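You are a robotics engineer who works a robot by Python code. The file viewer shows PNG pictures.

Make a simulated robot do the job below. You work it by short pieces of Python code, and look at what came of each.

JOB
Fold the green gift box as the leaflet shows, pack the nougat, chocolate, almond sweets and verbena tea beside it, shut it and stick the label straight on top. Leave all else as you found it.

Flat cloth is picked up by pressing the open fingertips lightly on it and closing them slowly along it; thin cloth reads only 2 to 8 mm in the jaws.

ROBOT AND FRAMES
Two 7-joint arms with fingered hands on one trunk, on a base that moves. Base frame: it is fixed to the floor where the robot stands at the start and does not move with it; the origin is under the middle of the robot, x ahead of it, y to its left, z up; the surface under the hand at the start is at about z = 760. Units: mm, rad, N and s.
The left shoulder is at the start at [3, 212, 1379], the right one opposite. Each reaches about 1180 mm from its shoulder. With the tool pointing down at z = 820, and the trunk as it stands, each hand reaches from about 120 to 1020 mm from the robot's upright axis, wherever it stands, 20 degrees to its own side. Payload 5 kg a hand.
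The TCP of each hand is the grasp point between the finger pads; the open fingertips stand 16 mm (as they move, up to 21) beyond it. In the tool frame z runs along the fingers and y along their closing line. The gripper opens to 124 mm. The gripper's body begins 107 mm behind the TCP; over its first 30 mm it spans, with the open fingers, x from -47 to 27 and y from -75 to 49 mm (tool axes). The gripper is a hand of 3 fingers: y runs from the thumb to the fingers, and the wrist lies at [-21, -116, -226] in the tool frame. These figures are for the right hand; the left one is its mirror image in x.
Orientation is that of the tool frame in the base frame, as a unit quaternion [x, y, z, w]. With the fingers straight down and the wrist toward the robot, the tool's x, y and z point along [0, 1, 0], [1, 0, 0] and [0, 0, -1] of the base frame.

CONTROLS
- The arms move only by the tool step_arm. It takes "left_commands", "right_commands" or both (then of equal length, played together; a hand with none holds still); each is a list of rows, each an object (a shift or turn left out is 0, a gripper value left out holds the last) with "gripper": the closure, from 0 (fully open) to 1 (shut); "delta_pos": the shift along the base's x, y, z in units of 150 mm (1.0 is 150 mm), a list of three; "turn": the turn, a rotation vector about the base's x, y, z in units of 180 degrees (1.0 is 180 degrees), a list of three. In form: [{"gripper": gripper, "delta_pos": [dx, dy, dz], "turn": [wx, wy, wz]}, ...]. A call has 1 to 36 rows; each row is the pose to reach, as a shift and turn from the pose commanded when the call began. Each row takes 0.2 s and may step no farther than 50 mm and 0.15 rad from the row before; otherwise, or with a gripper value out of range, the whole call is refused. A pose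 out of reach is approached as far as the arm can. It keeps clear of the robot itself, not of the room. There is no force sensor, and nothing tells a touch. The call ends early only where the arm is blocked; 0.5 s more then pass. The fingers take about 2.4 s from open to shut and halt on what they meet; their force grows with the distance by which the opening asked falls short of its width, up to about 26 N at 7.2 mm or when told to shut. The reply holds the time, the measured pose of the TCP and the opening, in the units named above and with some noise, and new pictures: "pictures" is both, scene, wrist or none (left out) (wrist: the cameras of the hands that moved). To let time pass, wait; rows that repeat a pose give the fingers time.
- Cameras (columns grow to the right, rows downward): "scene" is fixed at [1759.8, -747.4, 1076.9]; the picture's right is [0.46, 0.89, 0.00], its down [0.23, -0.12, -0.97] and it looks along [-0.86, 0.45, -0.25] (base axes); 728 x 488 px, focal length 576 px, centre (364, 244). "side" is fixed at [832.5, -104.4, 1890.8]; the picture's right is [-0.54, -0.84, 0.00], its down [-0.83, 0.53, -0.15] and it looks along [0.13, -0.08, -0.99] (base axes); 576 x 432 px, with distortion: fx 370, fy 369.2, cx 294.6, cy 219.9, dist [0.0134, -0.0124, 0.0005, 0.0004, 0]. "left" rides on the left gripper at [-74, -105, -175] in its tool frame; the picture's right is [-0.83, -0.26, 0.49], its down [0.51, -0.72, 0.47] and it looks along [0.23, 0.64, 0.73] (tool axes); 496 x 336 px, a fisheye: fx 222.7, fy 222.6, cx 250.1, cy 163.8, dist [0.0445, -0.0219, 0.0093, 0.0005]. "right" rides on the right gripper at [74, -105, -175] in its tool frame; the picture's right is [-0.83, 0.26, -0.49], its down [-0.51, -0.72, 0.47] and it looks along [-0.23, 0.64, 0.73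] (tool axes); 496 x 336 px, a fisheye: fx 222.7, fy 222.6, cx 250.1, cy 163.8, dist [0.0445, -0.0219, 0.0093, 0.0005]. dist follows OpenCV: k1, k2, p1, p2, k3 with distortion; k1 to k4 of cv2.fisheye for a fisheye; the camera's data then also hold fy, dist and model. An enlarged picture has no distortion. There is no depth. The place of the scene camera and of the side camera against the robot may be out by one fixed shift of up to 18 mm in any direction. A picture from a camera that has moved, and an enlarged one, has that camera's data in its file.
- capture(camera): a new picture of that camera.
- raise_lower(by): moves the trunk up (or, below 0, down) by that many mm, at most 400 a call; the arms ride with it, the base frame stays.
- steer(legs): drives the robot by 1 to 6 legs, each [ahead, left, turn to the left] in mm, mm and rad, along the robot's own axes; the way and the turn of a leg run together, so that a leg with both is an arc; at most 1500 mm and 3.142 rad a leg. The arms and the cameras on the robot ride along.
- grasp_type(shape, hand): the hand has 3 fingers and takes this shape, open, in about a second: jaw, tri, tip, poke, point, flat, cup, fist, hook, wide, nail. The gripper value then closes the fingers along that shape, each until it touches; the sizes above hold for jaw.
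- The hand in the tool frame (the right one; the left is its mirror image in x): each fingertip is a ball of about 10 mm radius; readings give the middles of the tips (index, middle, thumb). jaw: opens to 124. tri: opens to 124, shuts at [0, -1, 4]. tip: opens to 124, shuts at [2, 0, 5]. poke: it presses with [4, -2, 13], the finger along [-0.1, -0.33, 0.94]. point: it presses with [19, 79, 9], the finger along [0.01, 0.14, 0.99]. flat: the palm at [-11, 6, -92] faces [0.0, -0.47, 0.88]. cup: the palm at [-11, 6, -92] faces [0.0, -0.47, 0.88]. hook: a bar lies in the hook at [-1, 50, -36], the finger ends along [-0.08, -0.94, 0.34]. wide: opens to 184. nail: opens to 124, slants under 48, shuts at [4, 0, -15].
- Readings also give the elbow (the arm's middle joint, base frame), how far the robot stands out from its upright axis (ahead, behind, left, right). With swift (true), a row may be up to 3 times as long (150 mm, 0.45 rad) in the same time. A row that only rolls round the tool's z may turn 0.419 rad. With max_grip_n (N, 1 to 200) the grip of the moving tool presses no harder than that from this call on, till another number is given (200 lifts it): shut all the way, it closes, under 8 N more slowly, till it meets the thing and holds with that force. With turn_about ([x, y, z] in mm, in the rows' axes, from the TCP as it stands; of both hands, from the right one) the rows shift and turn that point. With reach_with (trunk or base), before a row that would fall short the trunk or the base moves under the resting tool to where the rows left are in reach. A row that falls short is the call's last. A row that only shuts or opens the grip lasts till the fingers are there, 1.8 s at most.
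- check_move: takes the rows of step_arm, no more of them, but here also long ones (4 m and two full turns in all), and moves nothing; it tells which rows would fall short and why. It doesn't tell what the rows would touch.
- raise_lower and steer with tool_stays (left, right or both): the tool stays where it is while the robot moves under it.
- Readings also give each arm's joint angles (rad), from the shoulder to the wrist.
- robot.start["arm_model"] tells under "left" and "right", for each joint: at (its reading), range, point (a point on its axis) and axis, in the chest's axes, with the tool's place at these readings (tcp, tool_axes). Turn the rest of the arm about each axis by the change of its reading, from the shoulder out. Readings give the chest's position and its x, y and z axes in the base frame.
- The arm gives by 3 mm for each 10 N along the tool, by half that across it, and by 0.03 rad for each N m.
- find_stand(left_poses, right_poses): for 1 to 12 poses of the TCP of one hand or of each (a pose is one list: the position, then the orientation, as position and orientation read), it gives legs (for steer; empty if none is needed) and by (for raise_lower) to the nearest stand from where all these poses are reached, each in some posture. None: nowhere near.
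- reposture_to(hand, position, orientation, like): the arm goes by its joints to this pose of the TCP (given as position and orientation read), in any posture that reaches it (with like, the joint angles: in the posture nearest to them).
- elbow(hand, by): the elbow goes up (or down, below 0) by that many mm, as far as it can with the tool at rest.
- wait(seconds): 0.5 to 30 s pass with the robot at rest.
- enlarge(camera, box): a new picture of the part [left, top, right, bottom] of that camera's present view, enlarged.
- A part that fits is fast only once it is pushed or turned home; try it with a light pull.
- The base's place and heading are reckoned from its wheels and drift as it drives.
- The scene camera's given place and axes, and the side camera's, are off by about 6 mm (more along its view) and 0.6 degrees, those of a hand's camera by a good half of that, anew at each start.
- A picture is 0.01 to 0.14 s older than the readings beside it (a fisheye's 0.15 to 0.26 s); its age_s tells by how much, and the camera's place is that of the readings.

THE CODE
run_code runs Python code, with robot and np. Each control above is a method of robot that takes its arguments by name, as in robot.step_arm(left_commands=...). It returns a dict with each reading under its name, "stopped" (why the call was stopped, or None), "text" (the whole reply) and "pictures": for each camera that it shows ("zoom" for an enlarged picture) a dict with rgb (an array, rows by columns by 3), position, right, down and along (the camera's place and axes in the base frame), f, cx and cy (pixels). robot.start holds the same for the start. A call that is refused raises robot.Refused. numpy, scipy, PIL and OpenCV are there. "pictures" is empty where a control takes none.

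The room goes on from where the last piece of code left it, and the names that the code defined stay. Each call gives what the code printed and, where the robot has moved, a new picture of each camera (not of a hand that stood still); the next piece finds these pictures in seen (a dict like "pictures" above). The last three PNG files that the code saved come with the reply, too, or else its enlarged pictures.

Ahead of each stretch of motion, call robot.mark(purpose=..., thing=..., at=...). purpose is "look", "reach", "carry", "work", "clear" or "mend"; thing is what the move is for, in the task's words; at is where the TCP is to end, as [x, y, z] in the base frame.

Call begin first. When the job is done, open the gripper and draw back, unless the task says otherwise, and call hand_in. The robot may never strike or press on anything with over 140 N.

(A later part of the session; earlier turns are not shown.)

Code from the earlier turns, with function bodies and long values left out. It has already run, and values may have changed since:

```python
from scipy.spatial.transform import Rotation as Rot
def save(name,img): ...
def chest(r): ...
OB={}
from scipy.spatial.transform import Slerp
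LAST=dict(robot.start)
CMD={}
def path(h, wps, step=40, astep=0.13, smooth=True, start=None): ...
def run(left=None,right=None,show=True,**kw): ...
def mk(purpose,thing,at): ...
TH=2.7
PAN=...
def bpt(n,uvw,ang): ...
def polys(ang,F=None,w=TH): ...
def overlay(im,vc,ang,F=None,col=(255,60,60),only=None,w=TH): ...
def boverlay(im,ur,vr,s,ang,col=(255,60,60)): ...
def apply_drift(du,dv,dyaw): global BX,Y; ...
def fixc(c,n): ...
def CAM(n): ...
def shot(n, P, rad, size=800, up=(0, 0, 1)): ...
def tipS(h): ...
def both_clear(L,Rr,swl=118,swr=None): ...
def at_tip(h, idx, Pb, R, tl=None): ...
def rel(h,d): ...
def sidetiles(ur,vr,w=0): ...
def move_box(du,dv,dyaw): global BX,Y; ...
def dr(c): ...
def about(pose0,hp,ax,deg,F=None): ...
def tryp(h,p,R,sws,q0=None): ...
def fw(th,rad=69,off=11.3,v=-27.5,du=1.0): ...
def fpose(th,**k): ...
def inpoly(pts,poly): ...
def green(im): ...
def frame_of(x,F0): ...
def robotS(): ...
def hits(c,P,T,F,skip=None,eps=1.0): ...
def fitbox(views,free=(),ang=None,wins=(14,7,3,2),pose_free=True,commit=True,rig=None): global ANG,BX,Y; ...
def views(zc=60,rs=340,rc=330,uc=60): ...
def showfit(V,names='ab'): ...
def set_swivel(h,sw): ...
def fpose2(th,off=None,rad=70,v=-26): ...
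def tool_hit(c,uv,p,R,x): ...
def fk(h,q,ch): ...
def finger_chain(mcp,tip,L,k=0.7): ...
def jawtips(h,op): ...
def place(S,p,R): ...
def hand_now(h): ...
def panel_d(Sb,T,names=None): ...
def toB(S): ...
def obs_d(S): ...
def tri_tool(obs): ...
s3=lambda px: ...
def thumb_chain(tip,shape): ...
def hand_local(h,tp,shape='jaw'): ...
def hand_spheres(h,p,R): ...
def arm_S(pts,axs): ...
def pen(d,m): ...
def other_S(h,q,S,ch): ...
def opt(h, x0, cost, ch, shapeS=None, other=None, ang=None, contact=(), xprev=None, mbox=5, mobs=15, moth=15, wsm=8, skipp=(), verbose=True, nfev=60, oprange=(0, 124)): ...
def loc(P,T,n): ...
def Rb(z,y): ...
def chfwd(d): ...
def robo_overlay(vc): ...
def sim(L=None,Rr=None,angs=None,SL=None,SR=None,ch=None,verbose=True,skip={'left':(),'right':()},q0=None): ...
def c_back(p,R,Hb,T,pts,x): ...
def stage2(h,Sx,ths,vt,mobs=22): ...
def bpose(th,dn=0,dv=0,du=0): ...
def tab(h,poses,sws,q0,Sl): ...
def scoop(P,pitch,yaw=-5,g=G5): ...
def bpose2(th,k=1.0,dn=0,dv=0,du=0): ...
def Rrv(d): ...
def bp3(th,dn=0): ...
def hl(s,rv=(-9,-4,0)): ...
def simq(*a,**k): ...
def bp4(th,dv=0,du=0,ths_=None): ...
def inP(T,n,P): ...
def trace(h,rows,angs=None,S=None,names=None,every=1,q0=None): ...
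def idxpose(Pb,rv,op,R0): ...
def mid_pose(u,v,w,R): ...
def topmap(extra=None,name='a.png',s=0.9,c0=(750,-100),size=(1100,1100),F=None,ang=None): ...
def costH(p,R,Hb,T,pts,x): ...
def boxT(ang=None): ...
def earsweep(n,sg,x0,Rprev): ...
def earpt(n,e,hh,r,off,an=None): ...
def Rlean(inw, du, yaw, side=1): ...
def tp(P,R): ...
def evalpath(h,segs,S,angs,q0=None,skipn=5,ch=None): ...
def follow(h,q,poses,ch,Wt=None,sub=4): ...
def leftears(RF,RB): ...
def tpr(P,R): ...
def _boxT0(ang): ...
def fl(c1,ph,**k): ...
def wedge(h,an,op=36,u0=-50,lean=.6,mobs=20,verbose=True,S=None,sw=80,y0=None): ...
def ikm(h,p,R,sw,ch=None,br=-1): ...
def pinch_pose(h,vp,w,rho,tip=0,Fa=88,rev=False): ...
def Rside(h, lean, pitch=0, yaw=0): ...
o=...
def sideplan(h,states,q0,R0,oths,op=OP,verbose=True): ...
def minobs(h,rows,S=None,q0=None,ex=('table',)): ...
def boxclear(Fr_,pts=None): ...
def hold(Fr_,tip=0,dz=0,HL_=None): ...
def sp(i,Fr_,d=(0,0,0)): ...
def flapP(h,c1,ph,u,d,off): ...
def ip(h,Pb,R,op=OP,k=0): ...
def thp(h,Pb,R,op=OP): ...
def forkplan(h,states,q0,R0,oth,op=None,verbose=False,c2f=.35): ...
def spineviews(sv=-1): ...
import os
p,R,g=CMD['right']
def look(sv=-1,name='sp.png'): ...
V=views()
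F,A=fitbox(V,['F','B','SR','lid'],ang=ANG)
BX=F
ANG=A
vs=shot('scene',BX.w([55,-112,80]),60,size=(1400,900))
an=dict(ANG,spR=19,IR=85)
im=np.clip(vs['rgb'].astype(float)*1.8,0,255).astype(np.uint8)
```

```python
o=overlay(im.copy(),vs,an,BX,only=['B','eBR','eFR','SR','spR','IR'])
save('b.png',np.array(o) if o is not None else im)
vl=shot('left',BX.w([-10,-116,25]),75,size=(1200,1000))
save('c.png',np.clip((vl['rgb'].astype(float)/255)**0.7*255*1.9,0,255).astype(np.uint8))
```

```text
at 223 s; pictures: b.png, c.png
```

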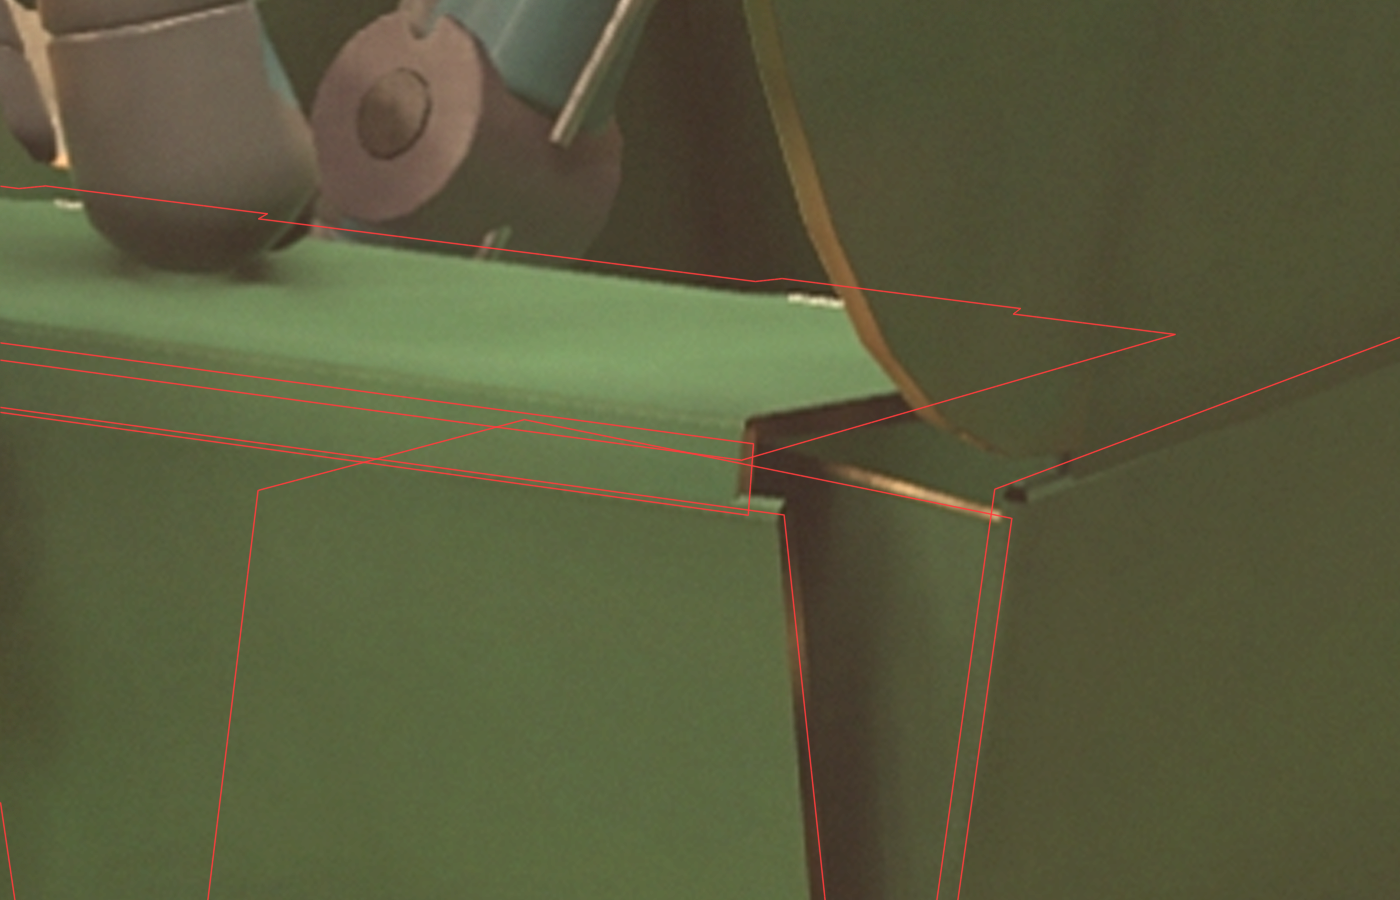

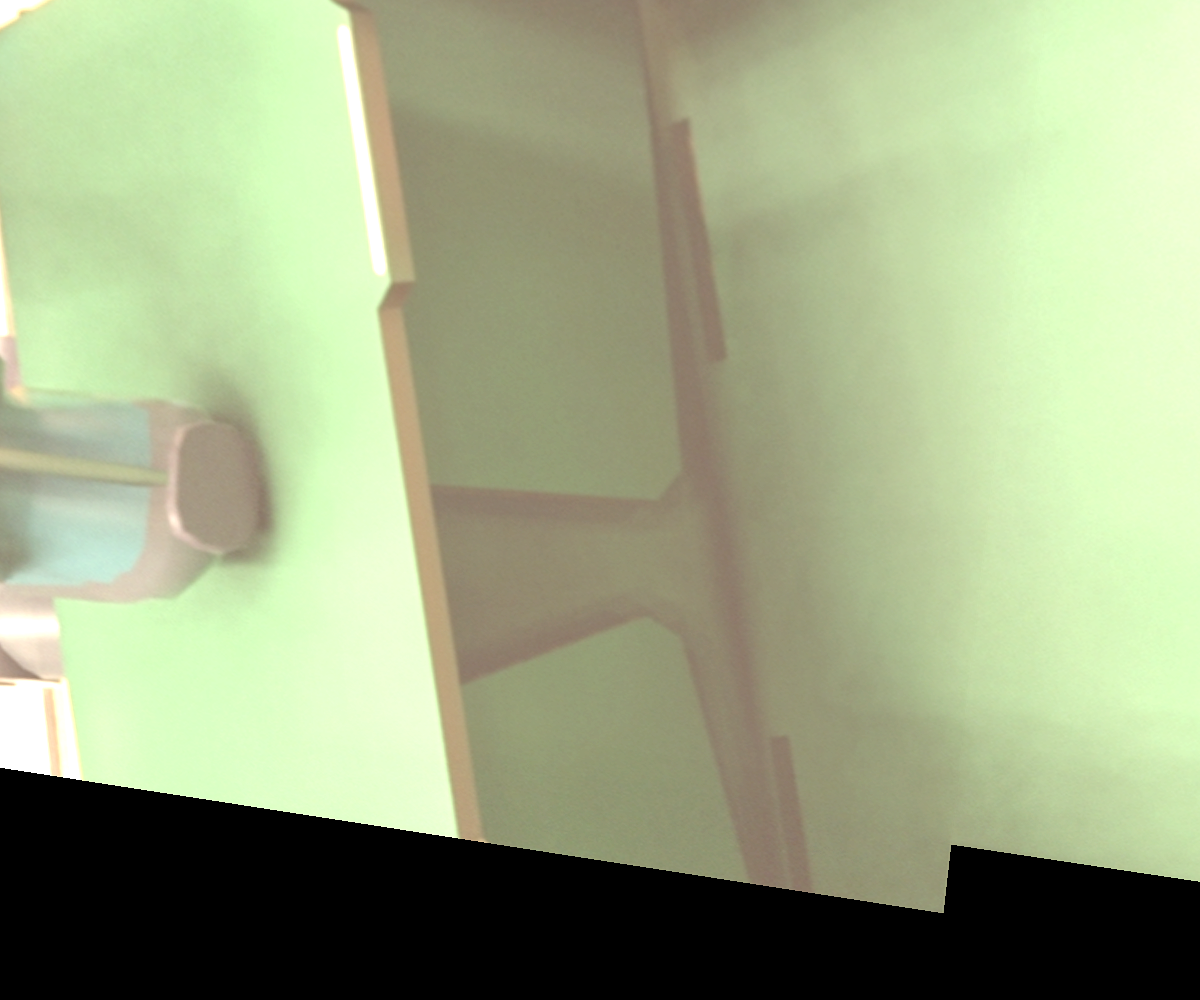

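```python
def rot_about(cmd,Pb,axb,deg):
    Rr=Rot.from_rotvec(BX.R@np.array(axb,float)*np.radians(deg)).as_matrix();c=BX.w(Pb)
    return [c+Rr@(cmd[0]-c),Rr@cmd[1],cmd[2]]
W=[rot_about(CMD['left'],[-77,0,1.35],[0,1,0],a) for a in (3,6,9)]
mk('mend','front wall',W[-1][0])
r=run(left=W)
look()
V=views()
F,A=fitbox(V,['F','B','SR'],ang=dict(ANG,lid=0,spR=19,IR=89))
```

```text
left jaw tcp(box) [-80.66  31.46  47.6 ] err [-3.14  1.23  1.96] [-0.4  -0.68 -0.19] open 0.0 sw 97 (101, 'disp')
    tips(tool) [[-9.0, 6.3, 5.1], [14.8, 11.3, 6.2], [-0.1, -8.7, 3.1]] box [[-87.8, 38.0, 40.3], [-91.6, 15.1, 47.9], [-72.3, 30.7, 43.9]] q [1.326, 0.482, -1.84, 1.478, -0.997, 1.201, 0.805]
right jaw tcp(box) [ -14.48 -124.43   87.1 ] err [ 0.53  5.9  13.42] [ 2.62 -0.79  0.34] open 41.5 sw 65 (178, 'rcup')
    tips(tool) [[8.9, 31.2, 5.0], [-15.6, 30.5, 4.4], [0.0, -33.6, 3.6]] box [[-4.9, -153.2, 74.4], [-28.7, -150.4, 69.3], [-13.2, -91.6, 94.9]] q [0.778, 0.71, -1.105, 1.941, 0.534, -1.738, 2.571]
fit [ 3.35 -2.59 -2.16] {'F': 81.1, 'B': 80.2, 'SR': 79.8} med res 0.42 {'F': 5, 'B': 1, 'lid': 6, 'tuck': 54, 'SL': 21, 'IL': 15, 'dR': 44, 'SR': 17, 'spR': 9, 'IR': 13, 'dL': 21}
at 224 s; pictures: scene, left, side, sp.png
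```

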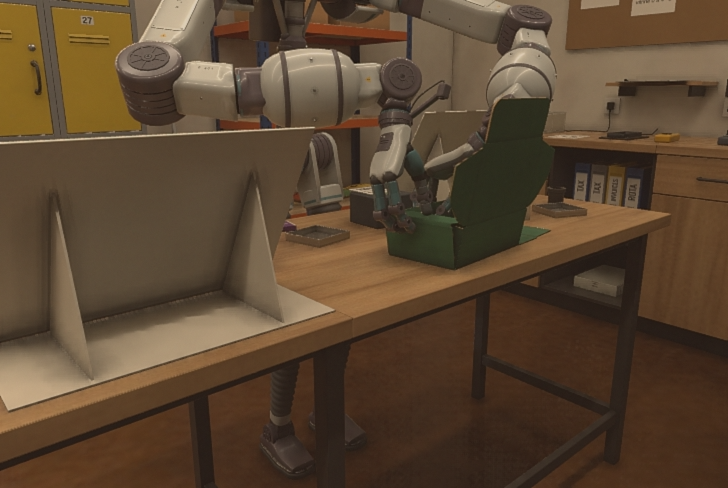

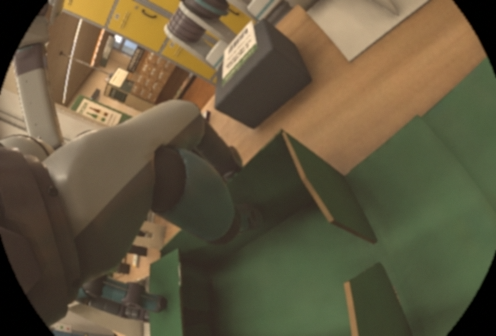

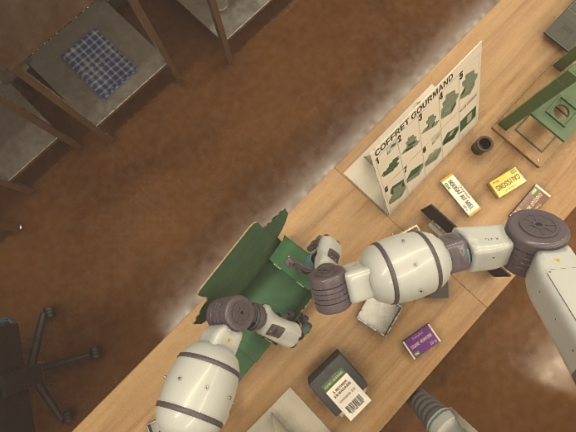

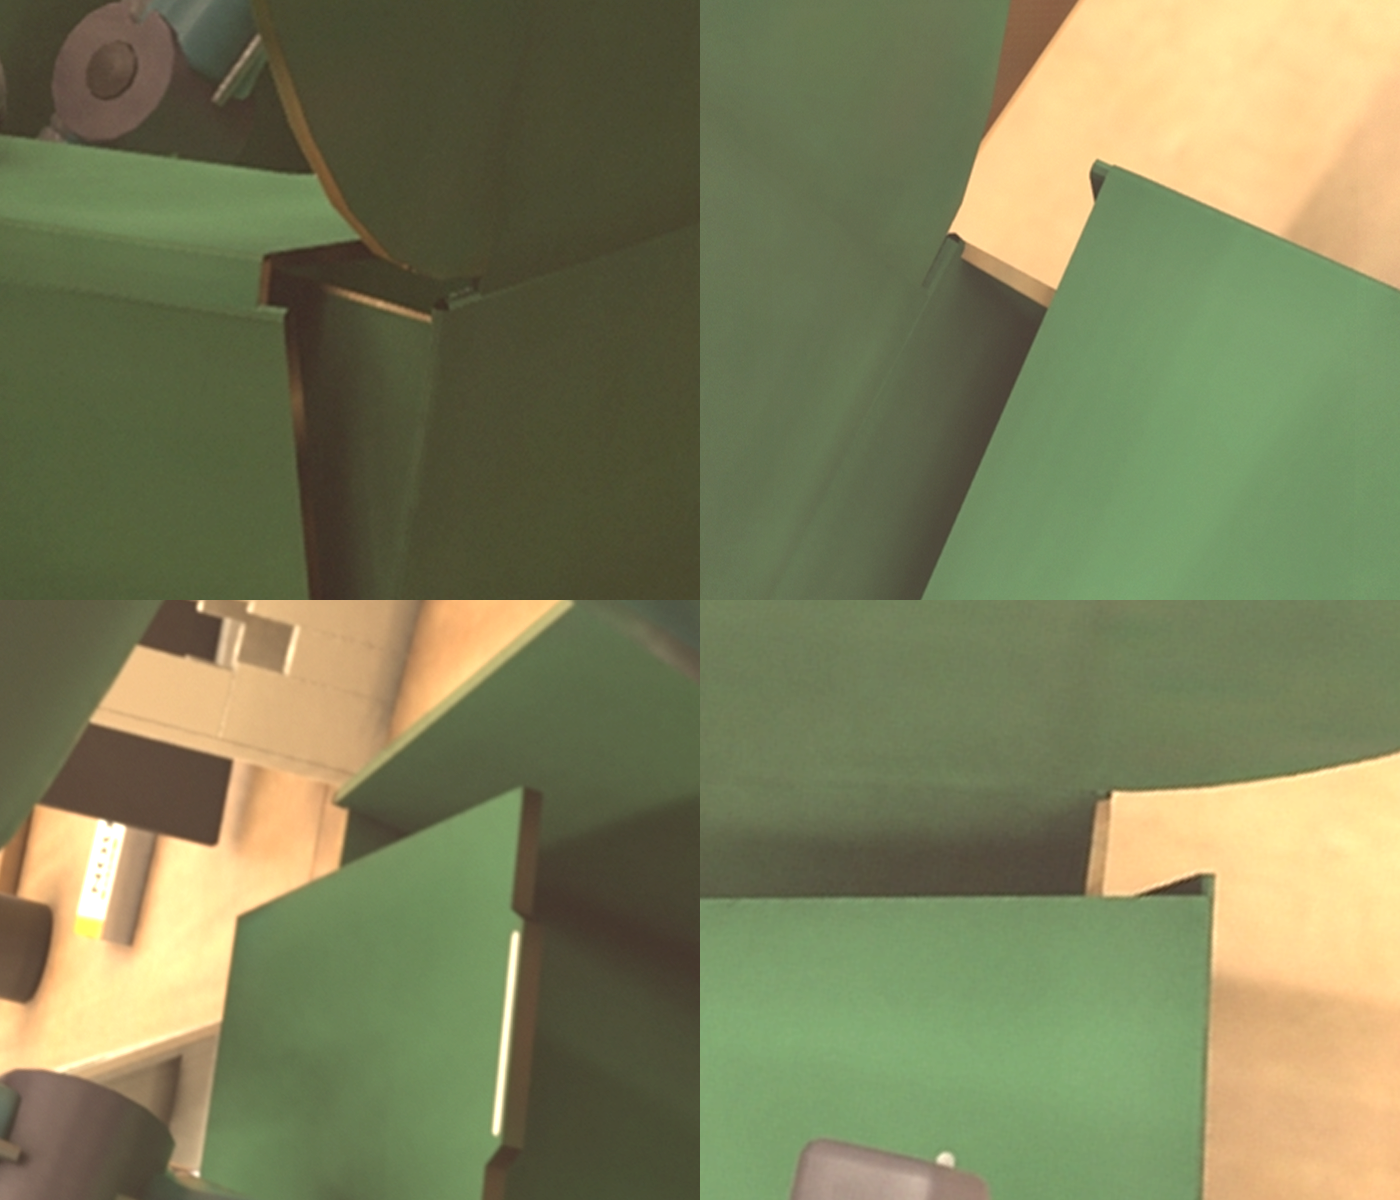

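```python
BX=F;ANG=A
p,R,g=CMD['right']
Wr=path('right',[(p+np.array([0,0,19.])+BX.R@[0,4,0],R,g)],step=7)
mk('mend','front wall',Wr[-1][0])
Wl=[list(CMD['left'])]*len(Wr)+[rot_about(CMD['left'],[-77,0,25],[0,1,0],a) for a in (3,6)]
r=run(left=Wl,right=Wr)
look()
V=views()
F,A=fitbox(V,['F','B','SR'],ang=dict(ANG,lid=0,spR=19,IR=75))
```

```text
left jaw tcp(box) [-77.34  30.35  48.8 ] err [2.52 0.6  2.74] [ 0.04 -0.76 -0.19] open 0.0 sw 97 (118, 'disp')
    tips(tool) [[-9.0, 6.3, 5.1], [14.5, 9.7, 5.4], [-0.1, -8.7, 3.1]] box [[-85.5, 36.6, 42.4], [-85.9, 14.3, 50.4], [-69.3, 29.9, 44.2]] q [1.304, 0.452, -1.817, 1.381, -0.913, 1.304, 0.768]
right jaw tcp(box) [ -12.79 -123.54   95.9 ] err [0.75 0.8  3.22] [ 0.13 -0.32  0.14] open 39.6 sw 65 (183, 'div')
    tips(tool) [[8.6, 31.6, 5.3], [-15.6, 30.5, 4.4], [-0.2, -26.9, 2.6]] box [[-2.5, -152.7, 84.0], [-26.2, -150.7, 79.4], [-12.9, -97.0, 101.2]] q [0.803, 0.7, -1.127, 1.948, 0.522, -1.794, 2.583]
fit [0.01 1.24 0.03] {'F': 89.6, 'B': 80.8, 'SR': 75.8} med res 0.27 {'F': 3, 'tuck': 49, 'SL': 21, 'IL': 20, 'dR': 45, 'SR': 15, 'spR': 9, 'IR': 12, 'lid': 2, 'dL': 14}
at 226 s; pictures: scene, right, left, side, sp.png
```

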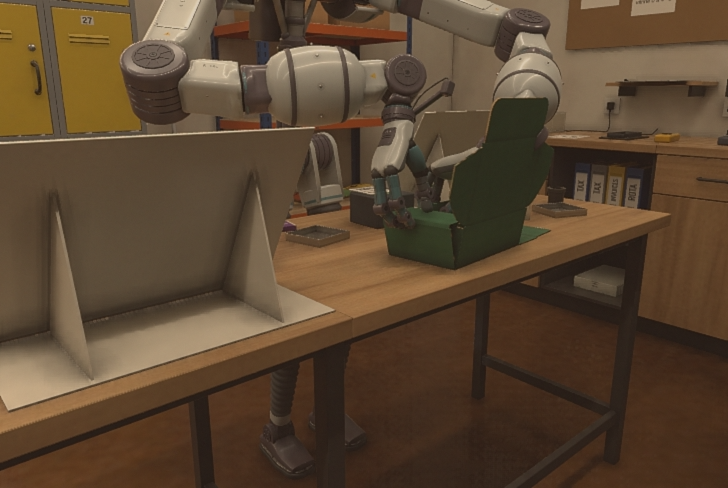

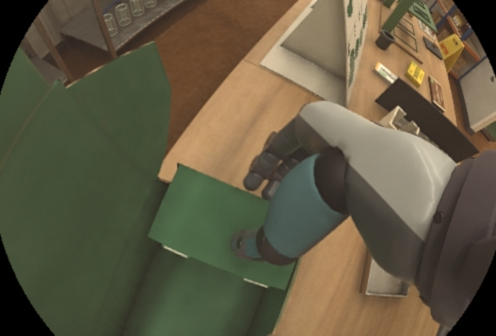

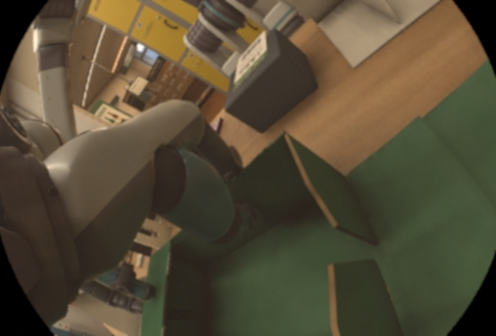

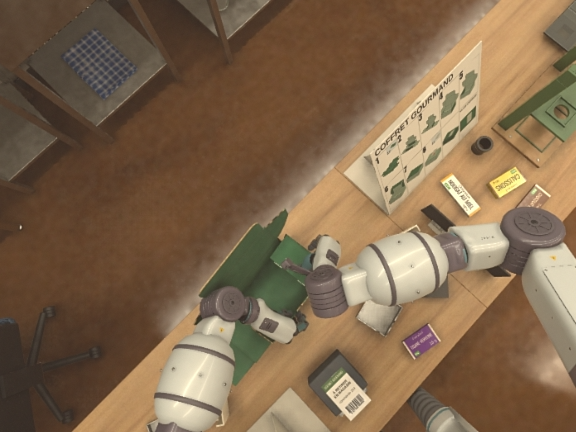

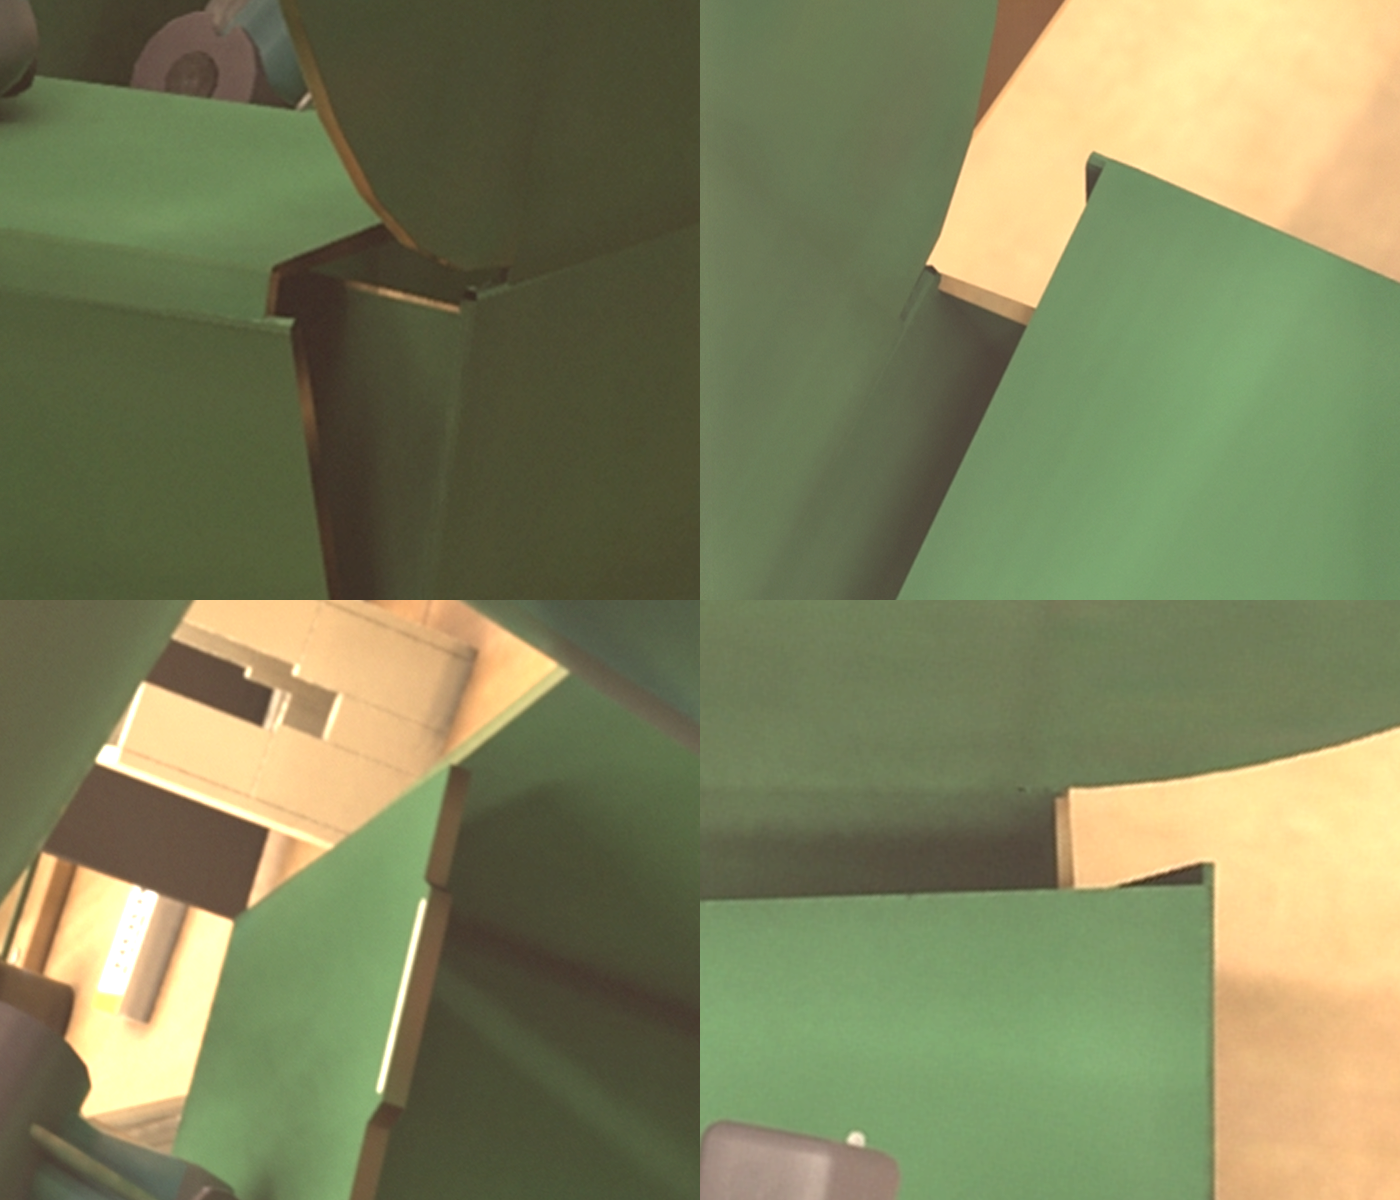

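```python
BX=F;ANG=A
p,R,g=CMD['right'];pb=BX.b(p);print(pb)
W=[(BX.w([pb[0],pb[1]+1,81]),R,g),(BX.w([pb[0],pb[1]-10,80]),R,g),(BX.w([pb[0],pb[1]-21,79]),R,g)]
Wr=path('right',W,step=5,smooth=False)
mk('mend','back wall',Wr[-1][0])
r=run(right=Wr)
look()
V=views()
F,A=fitbox(V,['F','B','SR'],ang=dict(ANG,lid=0,spR=19,IR=90,SR=68))
```

```text
[ -13.63 -125.57   92.68]
left jaw tcp(box) [-79.49  30.26  49.5 ] err [0.37 1.69 3.44] [-0.07 -0.99 -0.14] open 0.0 sw 96 (116, 'disp')
    tips(tool) [[-9.0, 6.3, 5.1], [14.5, 9.7, 5.4], [0.5, -10.2, 2.9]] box [[-87.6, 36.5, 43.0], [-88.0, 14.2, 51.1], [-69.9, 29.5, 45.0]] q [1.302, 0.45, -1.817, 1.379, -0.913, 1.302, 0.766]
right jaw tcp(box) [ -15.15 -140.75   86.8 ] err [-1.52  5.82  7.8 ] [ 1.86 -0.54  0.25] open 46.6 sw 66 (174, 'leaflet')
    tips(tool) [[8.6, 31.6, 5.3], [-16.3, 31.6, 4.0], [1.5, -41.9, 4.0]] box [[-4.8, -169.6, 74.0], [-29.2, -168.6, 69.3], [-13.7, -99.8, 96.7]] q [0.775, 0.738, -1.101, 1.941, 0.534, -1.731, 2.559]
fit [-0.26 -0.01 -0.07] {'F': 88.0, 'B': 81.0, 'SR': 73.3} med res 0.25 {'F': 11, 'B': 1, 'lid': 3, 'tuck': 48, 'SL': 21, 'IL': 20, 'dR': 44, 'SR': 17, 'spR': 11, 'IR': 18, 'dL': 6}
at 228 s; pictures: scene, right, side, sp.png
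```

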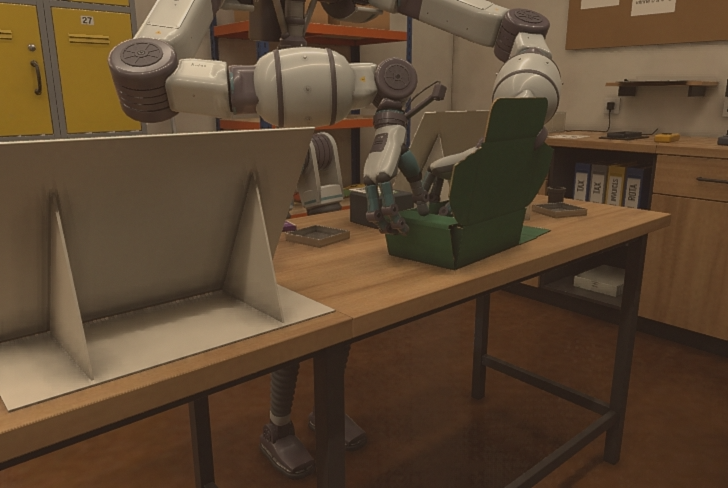

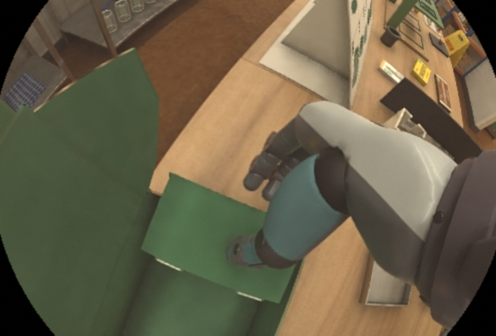

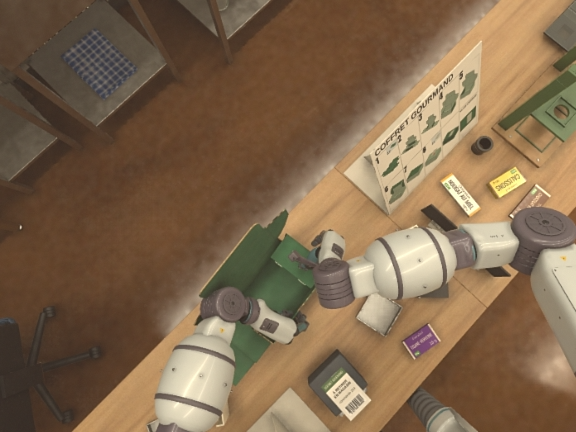

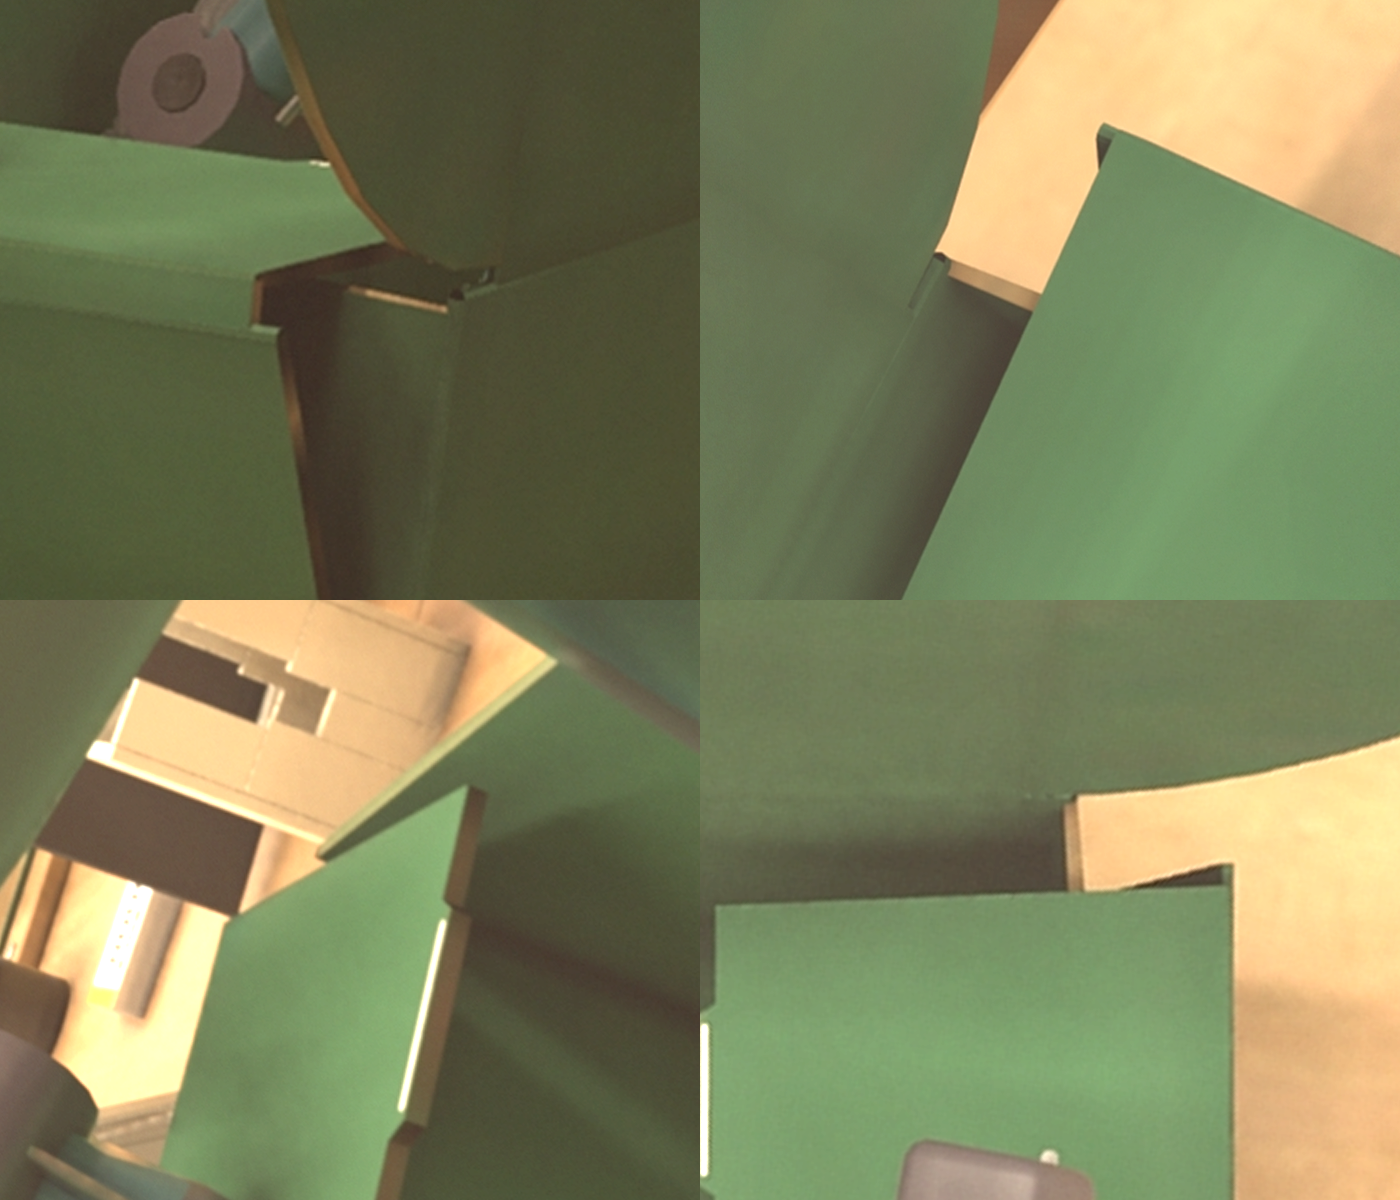

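```python
BX=F;ANG=A
p,R,g=CMD['right'];pb=BX.b(p);print(pb)
W=[(BX.w([pb[0],pb[1]-6,80.5]),R,g),(BX.w([pb[0],pb[1]-18,79.5]),R,g)]
Wr=path('right',W,step=4.5,smooth=False)
mk('mend','back wall',Wr[-1][0])
r=run(right=Wr)
look()
V=views()
F,A=fitbox(V,['F','B','SR'],ang=dict(ANG,lid=0,spR=21,IR=92,SR=66))
```

```text
[ -13.19 -146.58   79.  ]
left jaw tcp(box) [-79.75  30.02  49.5 ] err [-0.11  1.55  3.44] [-0.07 -0.99 -0.14] open 0.0 sw 96 (115, 'disp')
    tips(tool) [[-9.0, 6.3, 5.1], [14.5, 9.7, 5.4], [0.5, -10.2, 2.9]] box [[-87.9, 36.3, 43.0], [-88.3, 13.9, 51.1], [-70.2, 29.2, 45.0]] q [1.302, 0.45, -1.817, 1.379, -0.913, 1.302, 0.768]
right jaw tcp(box) [ -12.81 -157.29   90.2 ] err [ 0.38  7.29 10.7 ] [ 2.21 -0.58  0.17] open 41.6 sw 68 (157, 'leaflet')
    tips(tool) [[8.6, 31.6, 5.3], [-16.3, 31.6, 4.0], [-0.7, -32.7, 4.1]] box [[-2.4, -186.0, 77.3], [-26.9, -185.0, 72.5], [-13.3, -125.0, 96.8]] q [0.784, 0.77, -1.096, 1.944, 0.56, -1.705, 2.546]
fit [-0.11 -0.03  0.02] {'F': 87.5, 'B': 81.2, 'SR': 72.6} med res 0.26 {'F': 10, 'B': 1, 'tuck': 48, 'SL': 21, 'IL': 20, 'dR': 44, 'SR': 10, 'spR': 4, 'IR': 8, 'lid': 2, 'dL': 7}
at 230 s; pictures: scene, right, side, sp.png
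```

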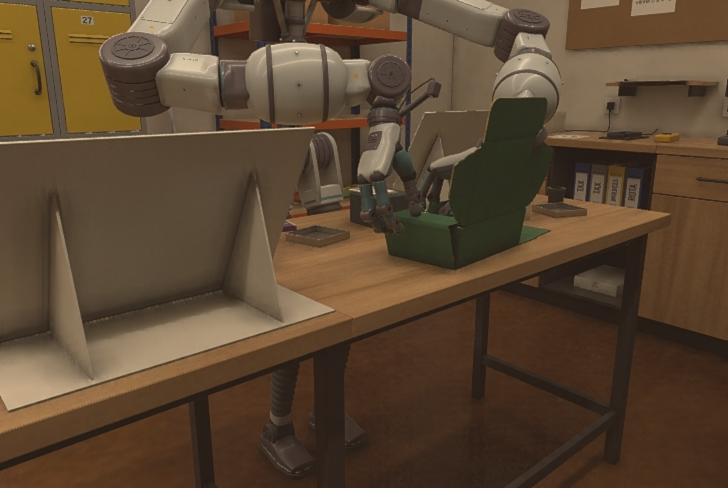

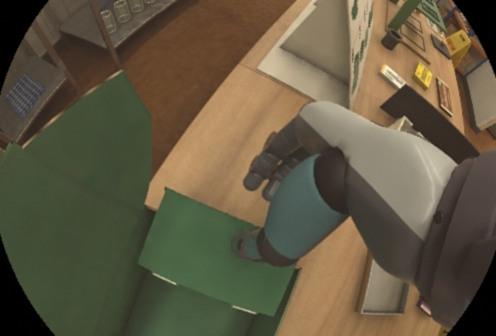

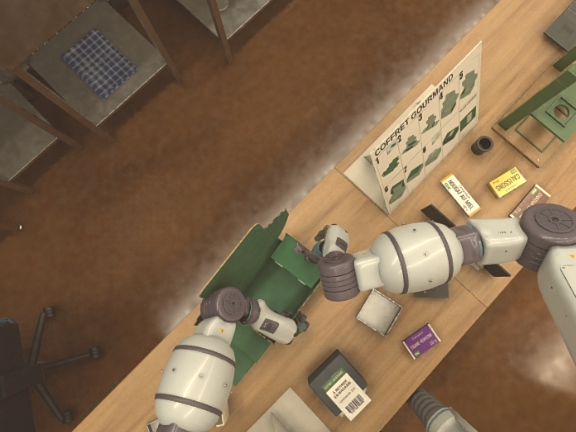

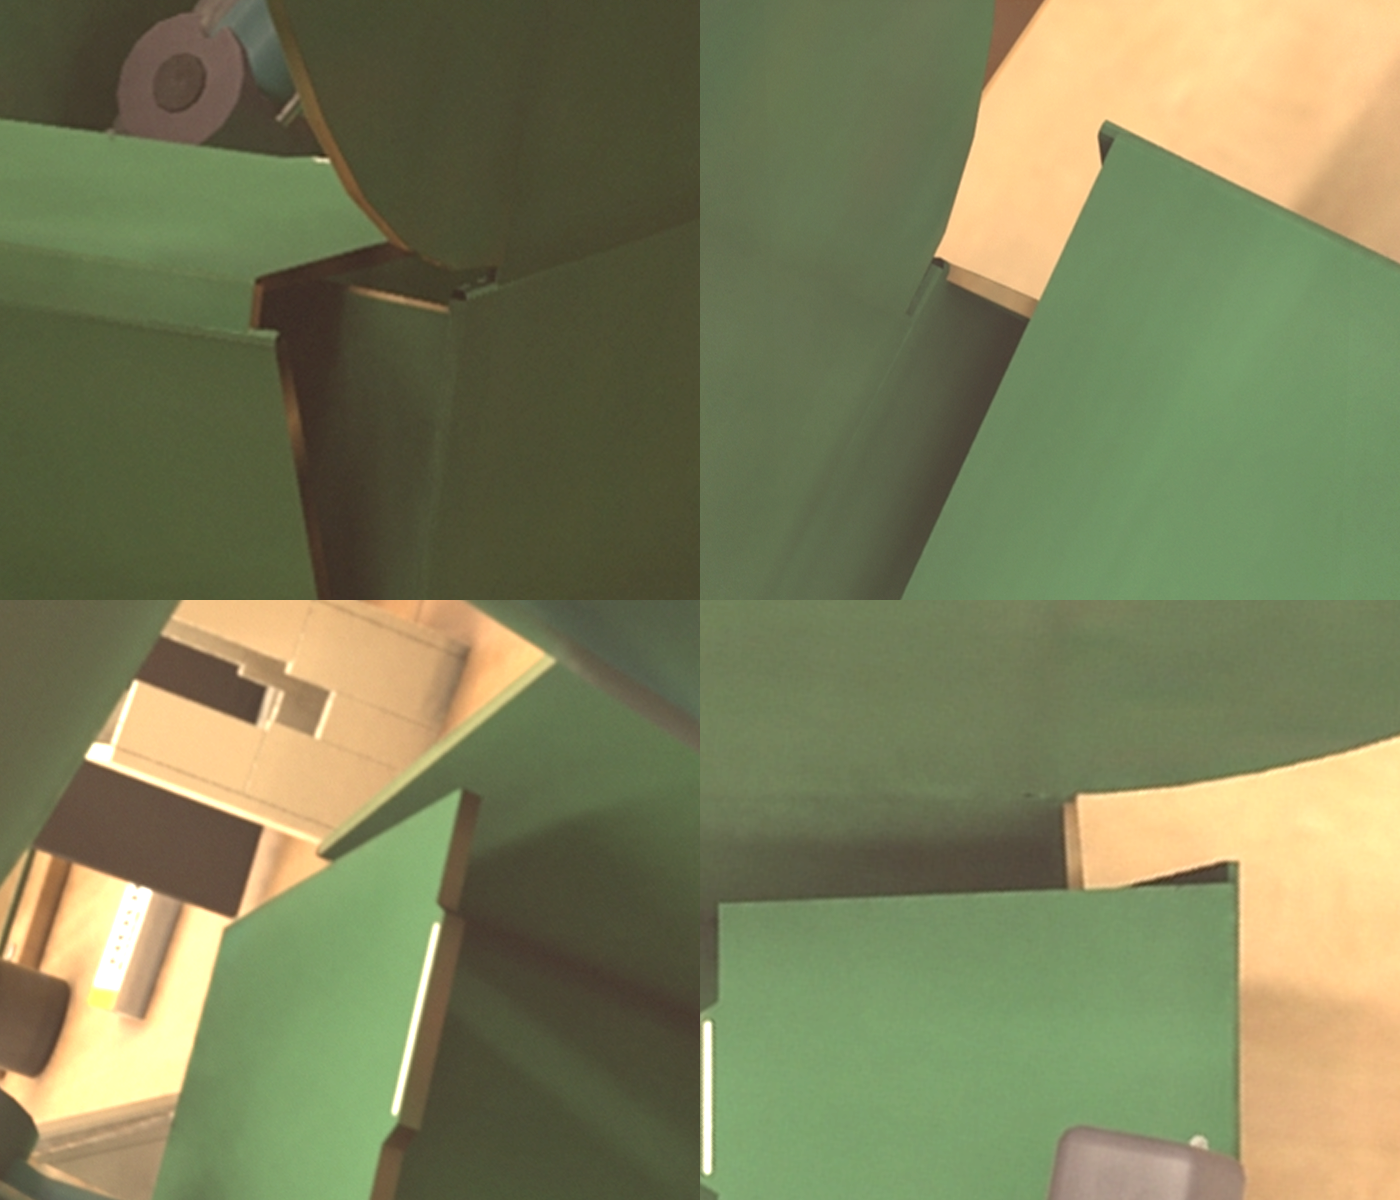

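```python
BX=F;ANG=A
ch=chest(LAST)
p,R,g=CMD['left'];print(BX.b(p),BX.R.T@R)
# first set the wall fully upright, then open and lift
W=[(p+BX.R@[2,0,0],R,1.0),(p+BX.R@[2,0,3],R,1-30/124),(p+BX.R@[2,0,4],R,1-34/124),(p+BX.R@[2,10,55],R,1-44/124)]
Wl=path('left',W,step=20)
qL=np.array(LAST['left_joint angles'])
print({k:v for k,v in OB.items()})
```

```text
[-79.52  28.54  46.06] [[ 0.13 -0.98 -0.17]
 [-0.94 -0.07 -0.34]
 [ 0.32  0.21 -0.92]]
{'lstand': (array([451.24, 260.03, 892.15]), array([204.84, 147.78,   4.  ]), array([[-0.2 ,  0.43,  0.88],
       [ 0.98,  0.09,  0.18],
       [ 0.  ,  0.9 , -0.44]])), 'lfin1': (array([502.49, 148.66, 829.3 ]), array([70.,  3., 70.]), array([[ 0.98, -0.2 ,  0.  ],
       [ 0.2 ,  0.98,  0.  ],
       [ 0.  ,  0.  ,  1.  ]])), 'lfin2': (array([453.93, 393.55, 829.3 ]), array([70.,  3., 70.]), array([[ 0.98, -0.2 ,  0.  ],
       [ 0.2 ,  0.98,  0.  ],
       [ 0.  ,  0.  ,  1.  ]])), 'leaflet': (array([ 976.83, -634.03,  891.65]), array([210.43, 150.63,   4.  ]), array([[ 0.23,  0.46, -0.86],
       [-0.97,  0.11, -0.2 ],
       [ 0.  ,  0.88,  0.48]])), 'disp': (array([550.92, -41.23, 798.3 ]), array([68., 65., 39.]), array([[ 0.98, -0.18,  0.  ],
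       [ 0.18,  0.98,  0.  ],
       [ 0.  ,  0.  ,  1.  ]])), 'lcup': (array([667.18, 284.04, 798.3 ]), array([34., 34., 39.]), array([[ 0.92,  0.39,  0.  ],
       [-0.39,  0.92,  0.  ],
       [ 0.  ,  0.  ,  1.  ]])), 'rcup': (array([ 760.84, -444.75,  798.3 ]), array([34., 34., 39.]), array([[ 1., -0.,  0.],
       [ 0.,  1.,  0.],
       [ 0.,  0.,  1.]])), 'tray': (array([ 633.4 , -251.04,  770.3 ]), array([50., 50., 11.]), array([[ 0.91, -0.41,  0.  ],
       [ 0.41,  0.91,  0.  ],
       [ 0.  ,  0.  ,  1.  ]])), 'knob': (array([ 625.82, -436.06,  779.3 ]), array([50., 50., 20.]), array([[ 0.58, -0.81,  0.  ],
       [ 0.81,  0.58,  0.  ],
       [ 0.  ,  0.  ,  1.  ]])), 'div': (array([ 676.11, -567.95,  804.3 ]), array([148.,  14.,  45.]), array([[ 0.98, -0.22,  0.  ],
       [ 0.22,  0.98,  0.  ],
       [ 0.  ,  0.  ,  1.  ]])), 'tube': (array([ 882.66, -807.48,  794.3 ]), array([26., 26., 35.]), array([[ 1., -0.,  0.],
       [ 0.,  1.,  0.],
       [ 0.,  0.,  1.]])), 'press': (array([  845.15, -1025.56,   849.3 ]), array([100., 130.,  90.]), array([[ 0.98, -0.22,  0.  ],
       [ 0.22,  0.98,  0.  ],
       [ 0.  ,  0.  ,  1.  ]])), 'ltray': (array([676.89, 414.06, 771.3 ]), array([50., 50., 12.]), array([[ 0.99,  0.15,  0.  ],
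       [-0.15,  0.99,  0.  ],
       [ 0.  ,  0.  ,  1.  ]])), 'table': (array([ 744.35, -336.6 ,  739.3 ]), array([ 307., 1200.,   20.]), array([[ 0.97, -0.23,  0.  ],
       [ 0.23,  0.97,  0.  ],
       [ 0.  ,  0.  ,  1.  ]]))}
at 230 s; pictures: none, as the robot has not moved
```

```python
ANG=dict(ANG,spR=22,IR=86,F=88)
oR=other_S('right',LAST['right_joint angles'],hand_local('right',LAST['right_fingertips'],'jaw'),ch)
def earpose(yv,lean,pitch,r=45,w=55,an=None):
    T=boxT(an or ANG)['eBL'];P=T[0]@np.array([77+w,118+r,TH/2])+T[1]
    z=np.array([np.sin(np.radians(pitch)),-np.sin(np.radians(lean)),0]);z[2]=-np.sqrt(1-z@z)
    R=Rb(z,[0,yv,0]);return [BX.w(P)-R@np.array([0,-.5,4.]),R]
p,R,g=CMD['left']
W0=[(p+BX.R@[2,0,2],R,1-26/124),(p+BX.R@[2,6,30],R,1-34/124),(p+BX.R@[0,20,62],None,1-44/124)]
for yv in(1,-1):
  for pitch in(15,30):
    pe,Re=earpose(yv,0,pitch,r=48)
    Rm=Slerp([0,1],Rot.from_matrix([R,Re]))(0.5).as_matrix()
    W=W0[:2]+[(BX.w([-72,55,108]),R,1-44/124),(BX.w([-30,105,125]),Rm,None),(pe+[0,0,55]-BX.R@[15,0,0],Re,None),(pe,Re,None)]
    rows=path('left',W,step=30)
    print(yv,pitch,len(rows));sim(rows,None)
```

```text
1 15 21
left obs (50, 0, 16, 'table') box (-24, 1, 50, 'lid') ikerr 0.0 lim 0.31 |q6|min 1.31 sw end 118 q [ 1.62  0.24 -2.26  1.65 -1.91  1.55  0.18]
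right obs (73, 0, 8, 'table') box (-12, 0, 16, 'IR') ikerr 0.0 lim 0.28 |q6|min 1.72 sw end 68 q [ 0.78  0.76 -1.12  1.93  0.53 -1.72  2.55]
between 20 at 19 of 21
1 30 22
left obs (50, 0, 16, 'table') box (-24, 1, 50, 'lid') ikerr 0.0 lim 0.19 |q6|min 1.31 sw end 124 q [ 1.64  0.16 -2.38  1.72 -2.06  1.55  0.5 ]
right obs (73, 0, 8, 'table') box (-12, 0, 16, 'IR') ikerr 0.0 lim 0.28 |q6|min 1.72 sw end 68 q [ 0.78  0.76 -1.12  1.93  0.53 -1.72  2.55]
between 3 at 19 of 22
-1 15 19
left obs (50, 0, 16, 'table') box (-24, 1, 50, 'lid') ikerr 0.0 lim 0.10 |q6|min 0.19 sw end 119 q [ 1.64  0.69 -2.26  1.76 -1.89  0.19  2.86]
right obs (73, 0, 8, 'table') box (-12, 0, 16, 'IR') ikerr 0.0 lim 0.28 |q6|min 1.72 sw end 68 q [ 0.78  0.76 -1.12  1.93  0.53 -1.72  2.55]
between 136 at 3 of 19
-1 30 19
left obs (42, 18, 46, 'lstand') box (-24, 1, 50, 'lid') ikerr 0.0 lim 0.05 |q6|min 0.27 sw end 93 q [ 1.16  0.85 -1.68  1.88 -2.51  0.46  2.94]
right obs (73, 0, 8, 'table') box (-12, 0, 16, 'IR') ikerr 0.0 lim 0.28 |q6|min 1.72 sw end 68 q [ 0.78  0.76 -1.12  1.93  0.53 -1.72  2.55]
between 136 at 3 of 19
at 230 s; pictures: none, as the robot has not moved
```

```python
qL=np.array(LAST['left_joint angles']);p_,R_,pts,axs=fk('left',qL,ch);print(BX.b(pts).round())
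S=np.vstack([place(hand_local('left',jawtips('left',0)),p_,R_),arm_S(pts,axs)]);print(len(S),toB(S)[40:].round())
a=shot('scene',BX.w([70,90,260]),200,size=(900,900));b=shot('side',BX.w([50,90,250]),200,size=(900,900))
save('a.png',np.hstack([a['rgb'],b['rgb']]))
```

```text
[[-555.  223.  619.]
 [-546.  306.  619.]
 [-421.  355.  570.]
 [-120.  439.  444.]
 [ -38.  341.  372.]
 [  73.   96.  240.]
 [  34.   78.  206.]]
53 [[-184.  419.  470.   58.]
 [-120.  439.  444.   58.]
 [ -79.  390.  408.   48.]
 [ -38.  341.  372.   48.]
 [ -19.  300.  350.   55.]
 [  -5.  268.  333.   68.]
 [   8.  239.  317.   76.]
 [  21.  210.  302.   78.]
 [  34.  182.  286.   72.]
 [  51.  145.  267.   52.]
 [  82.  108.  224.   48.]
 [  65.   83.  256.   48.]
 [  34.   78.  206.   38.]]
at 230 s; pictures: a.png
```

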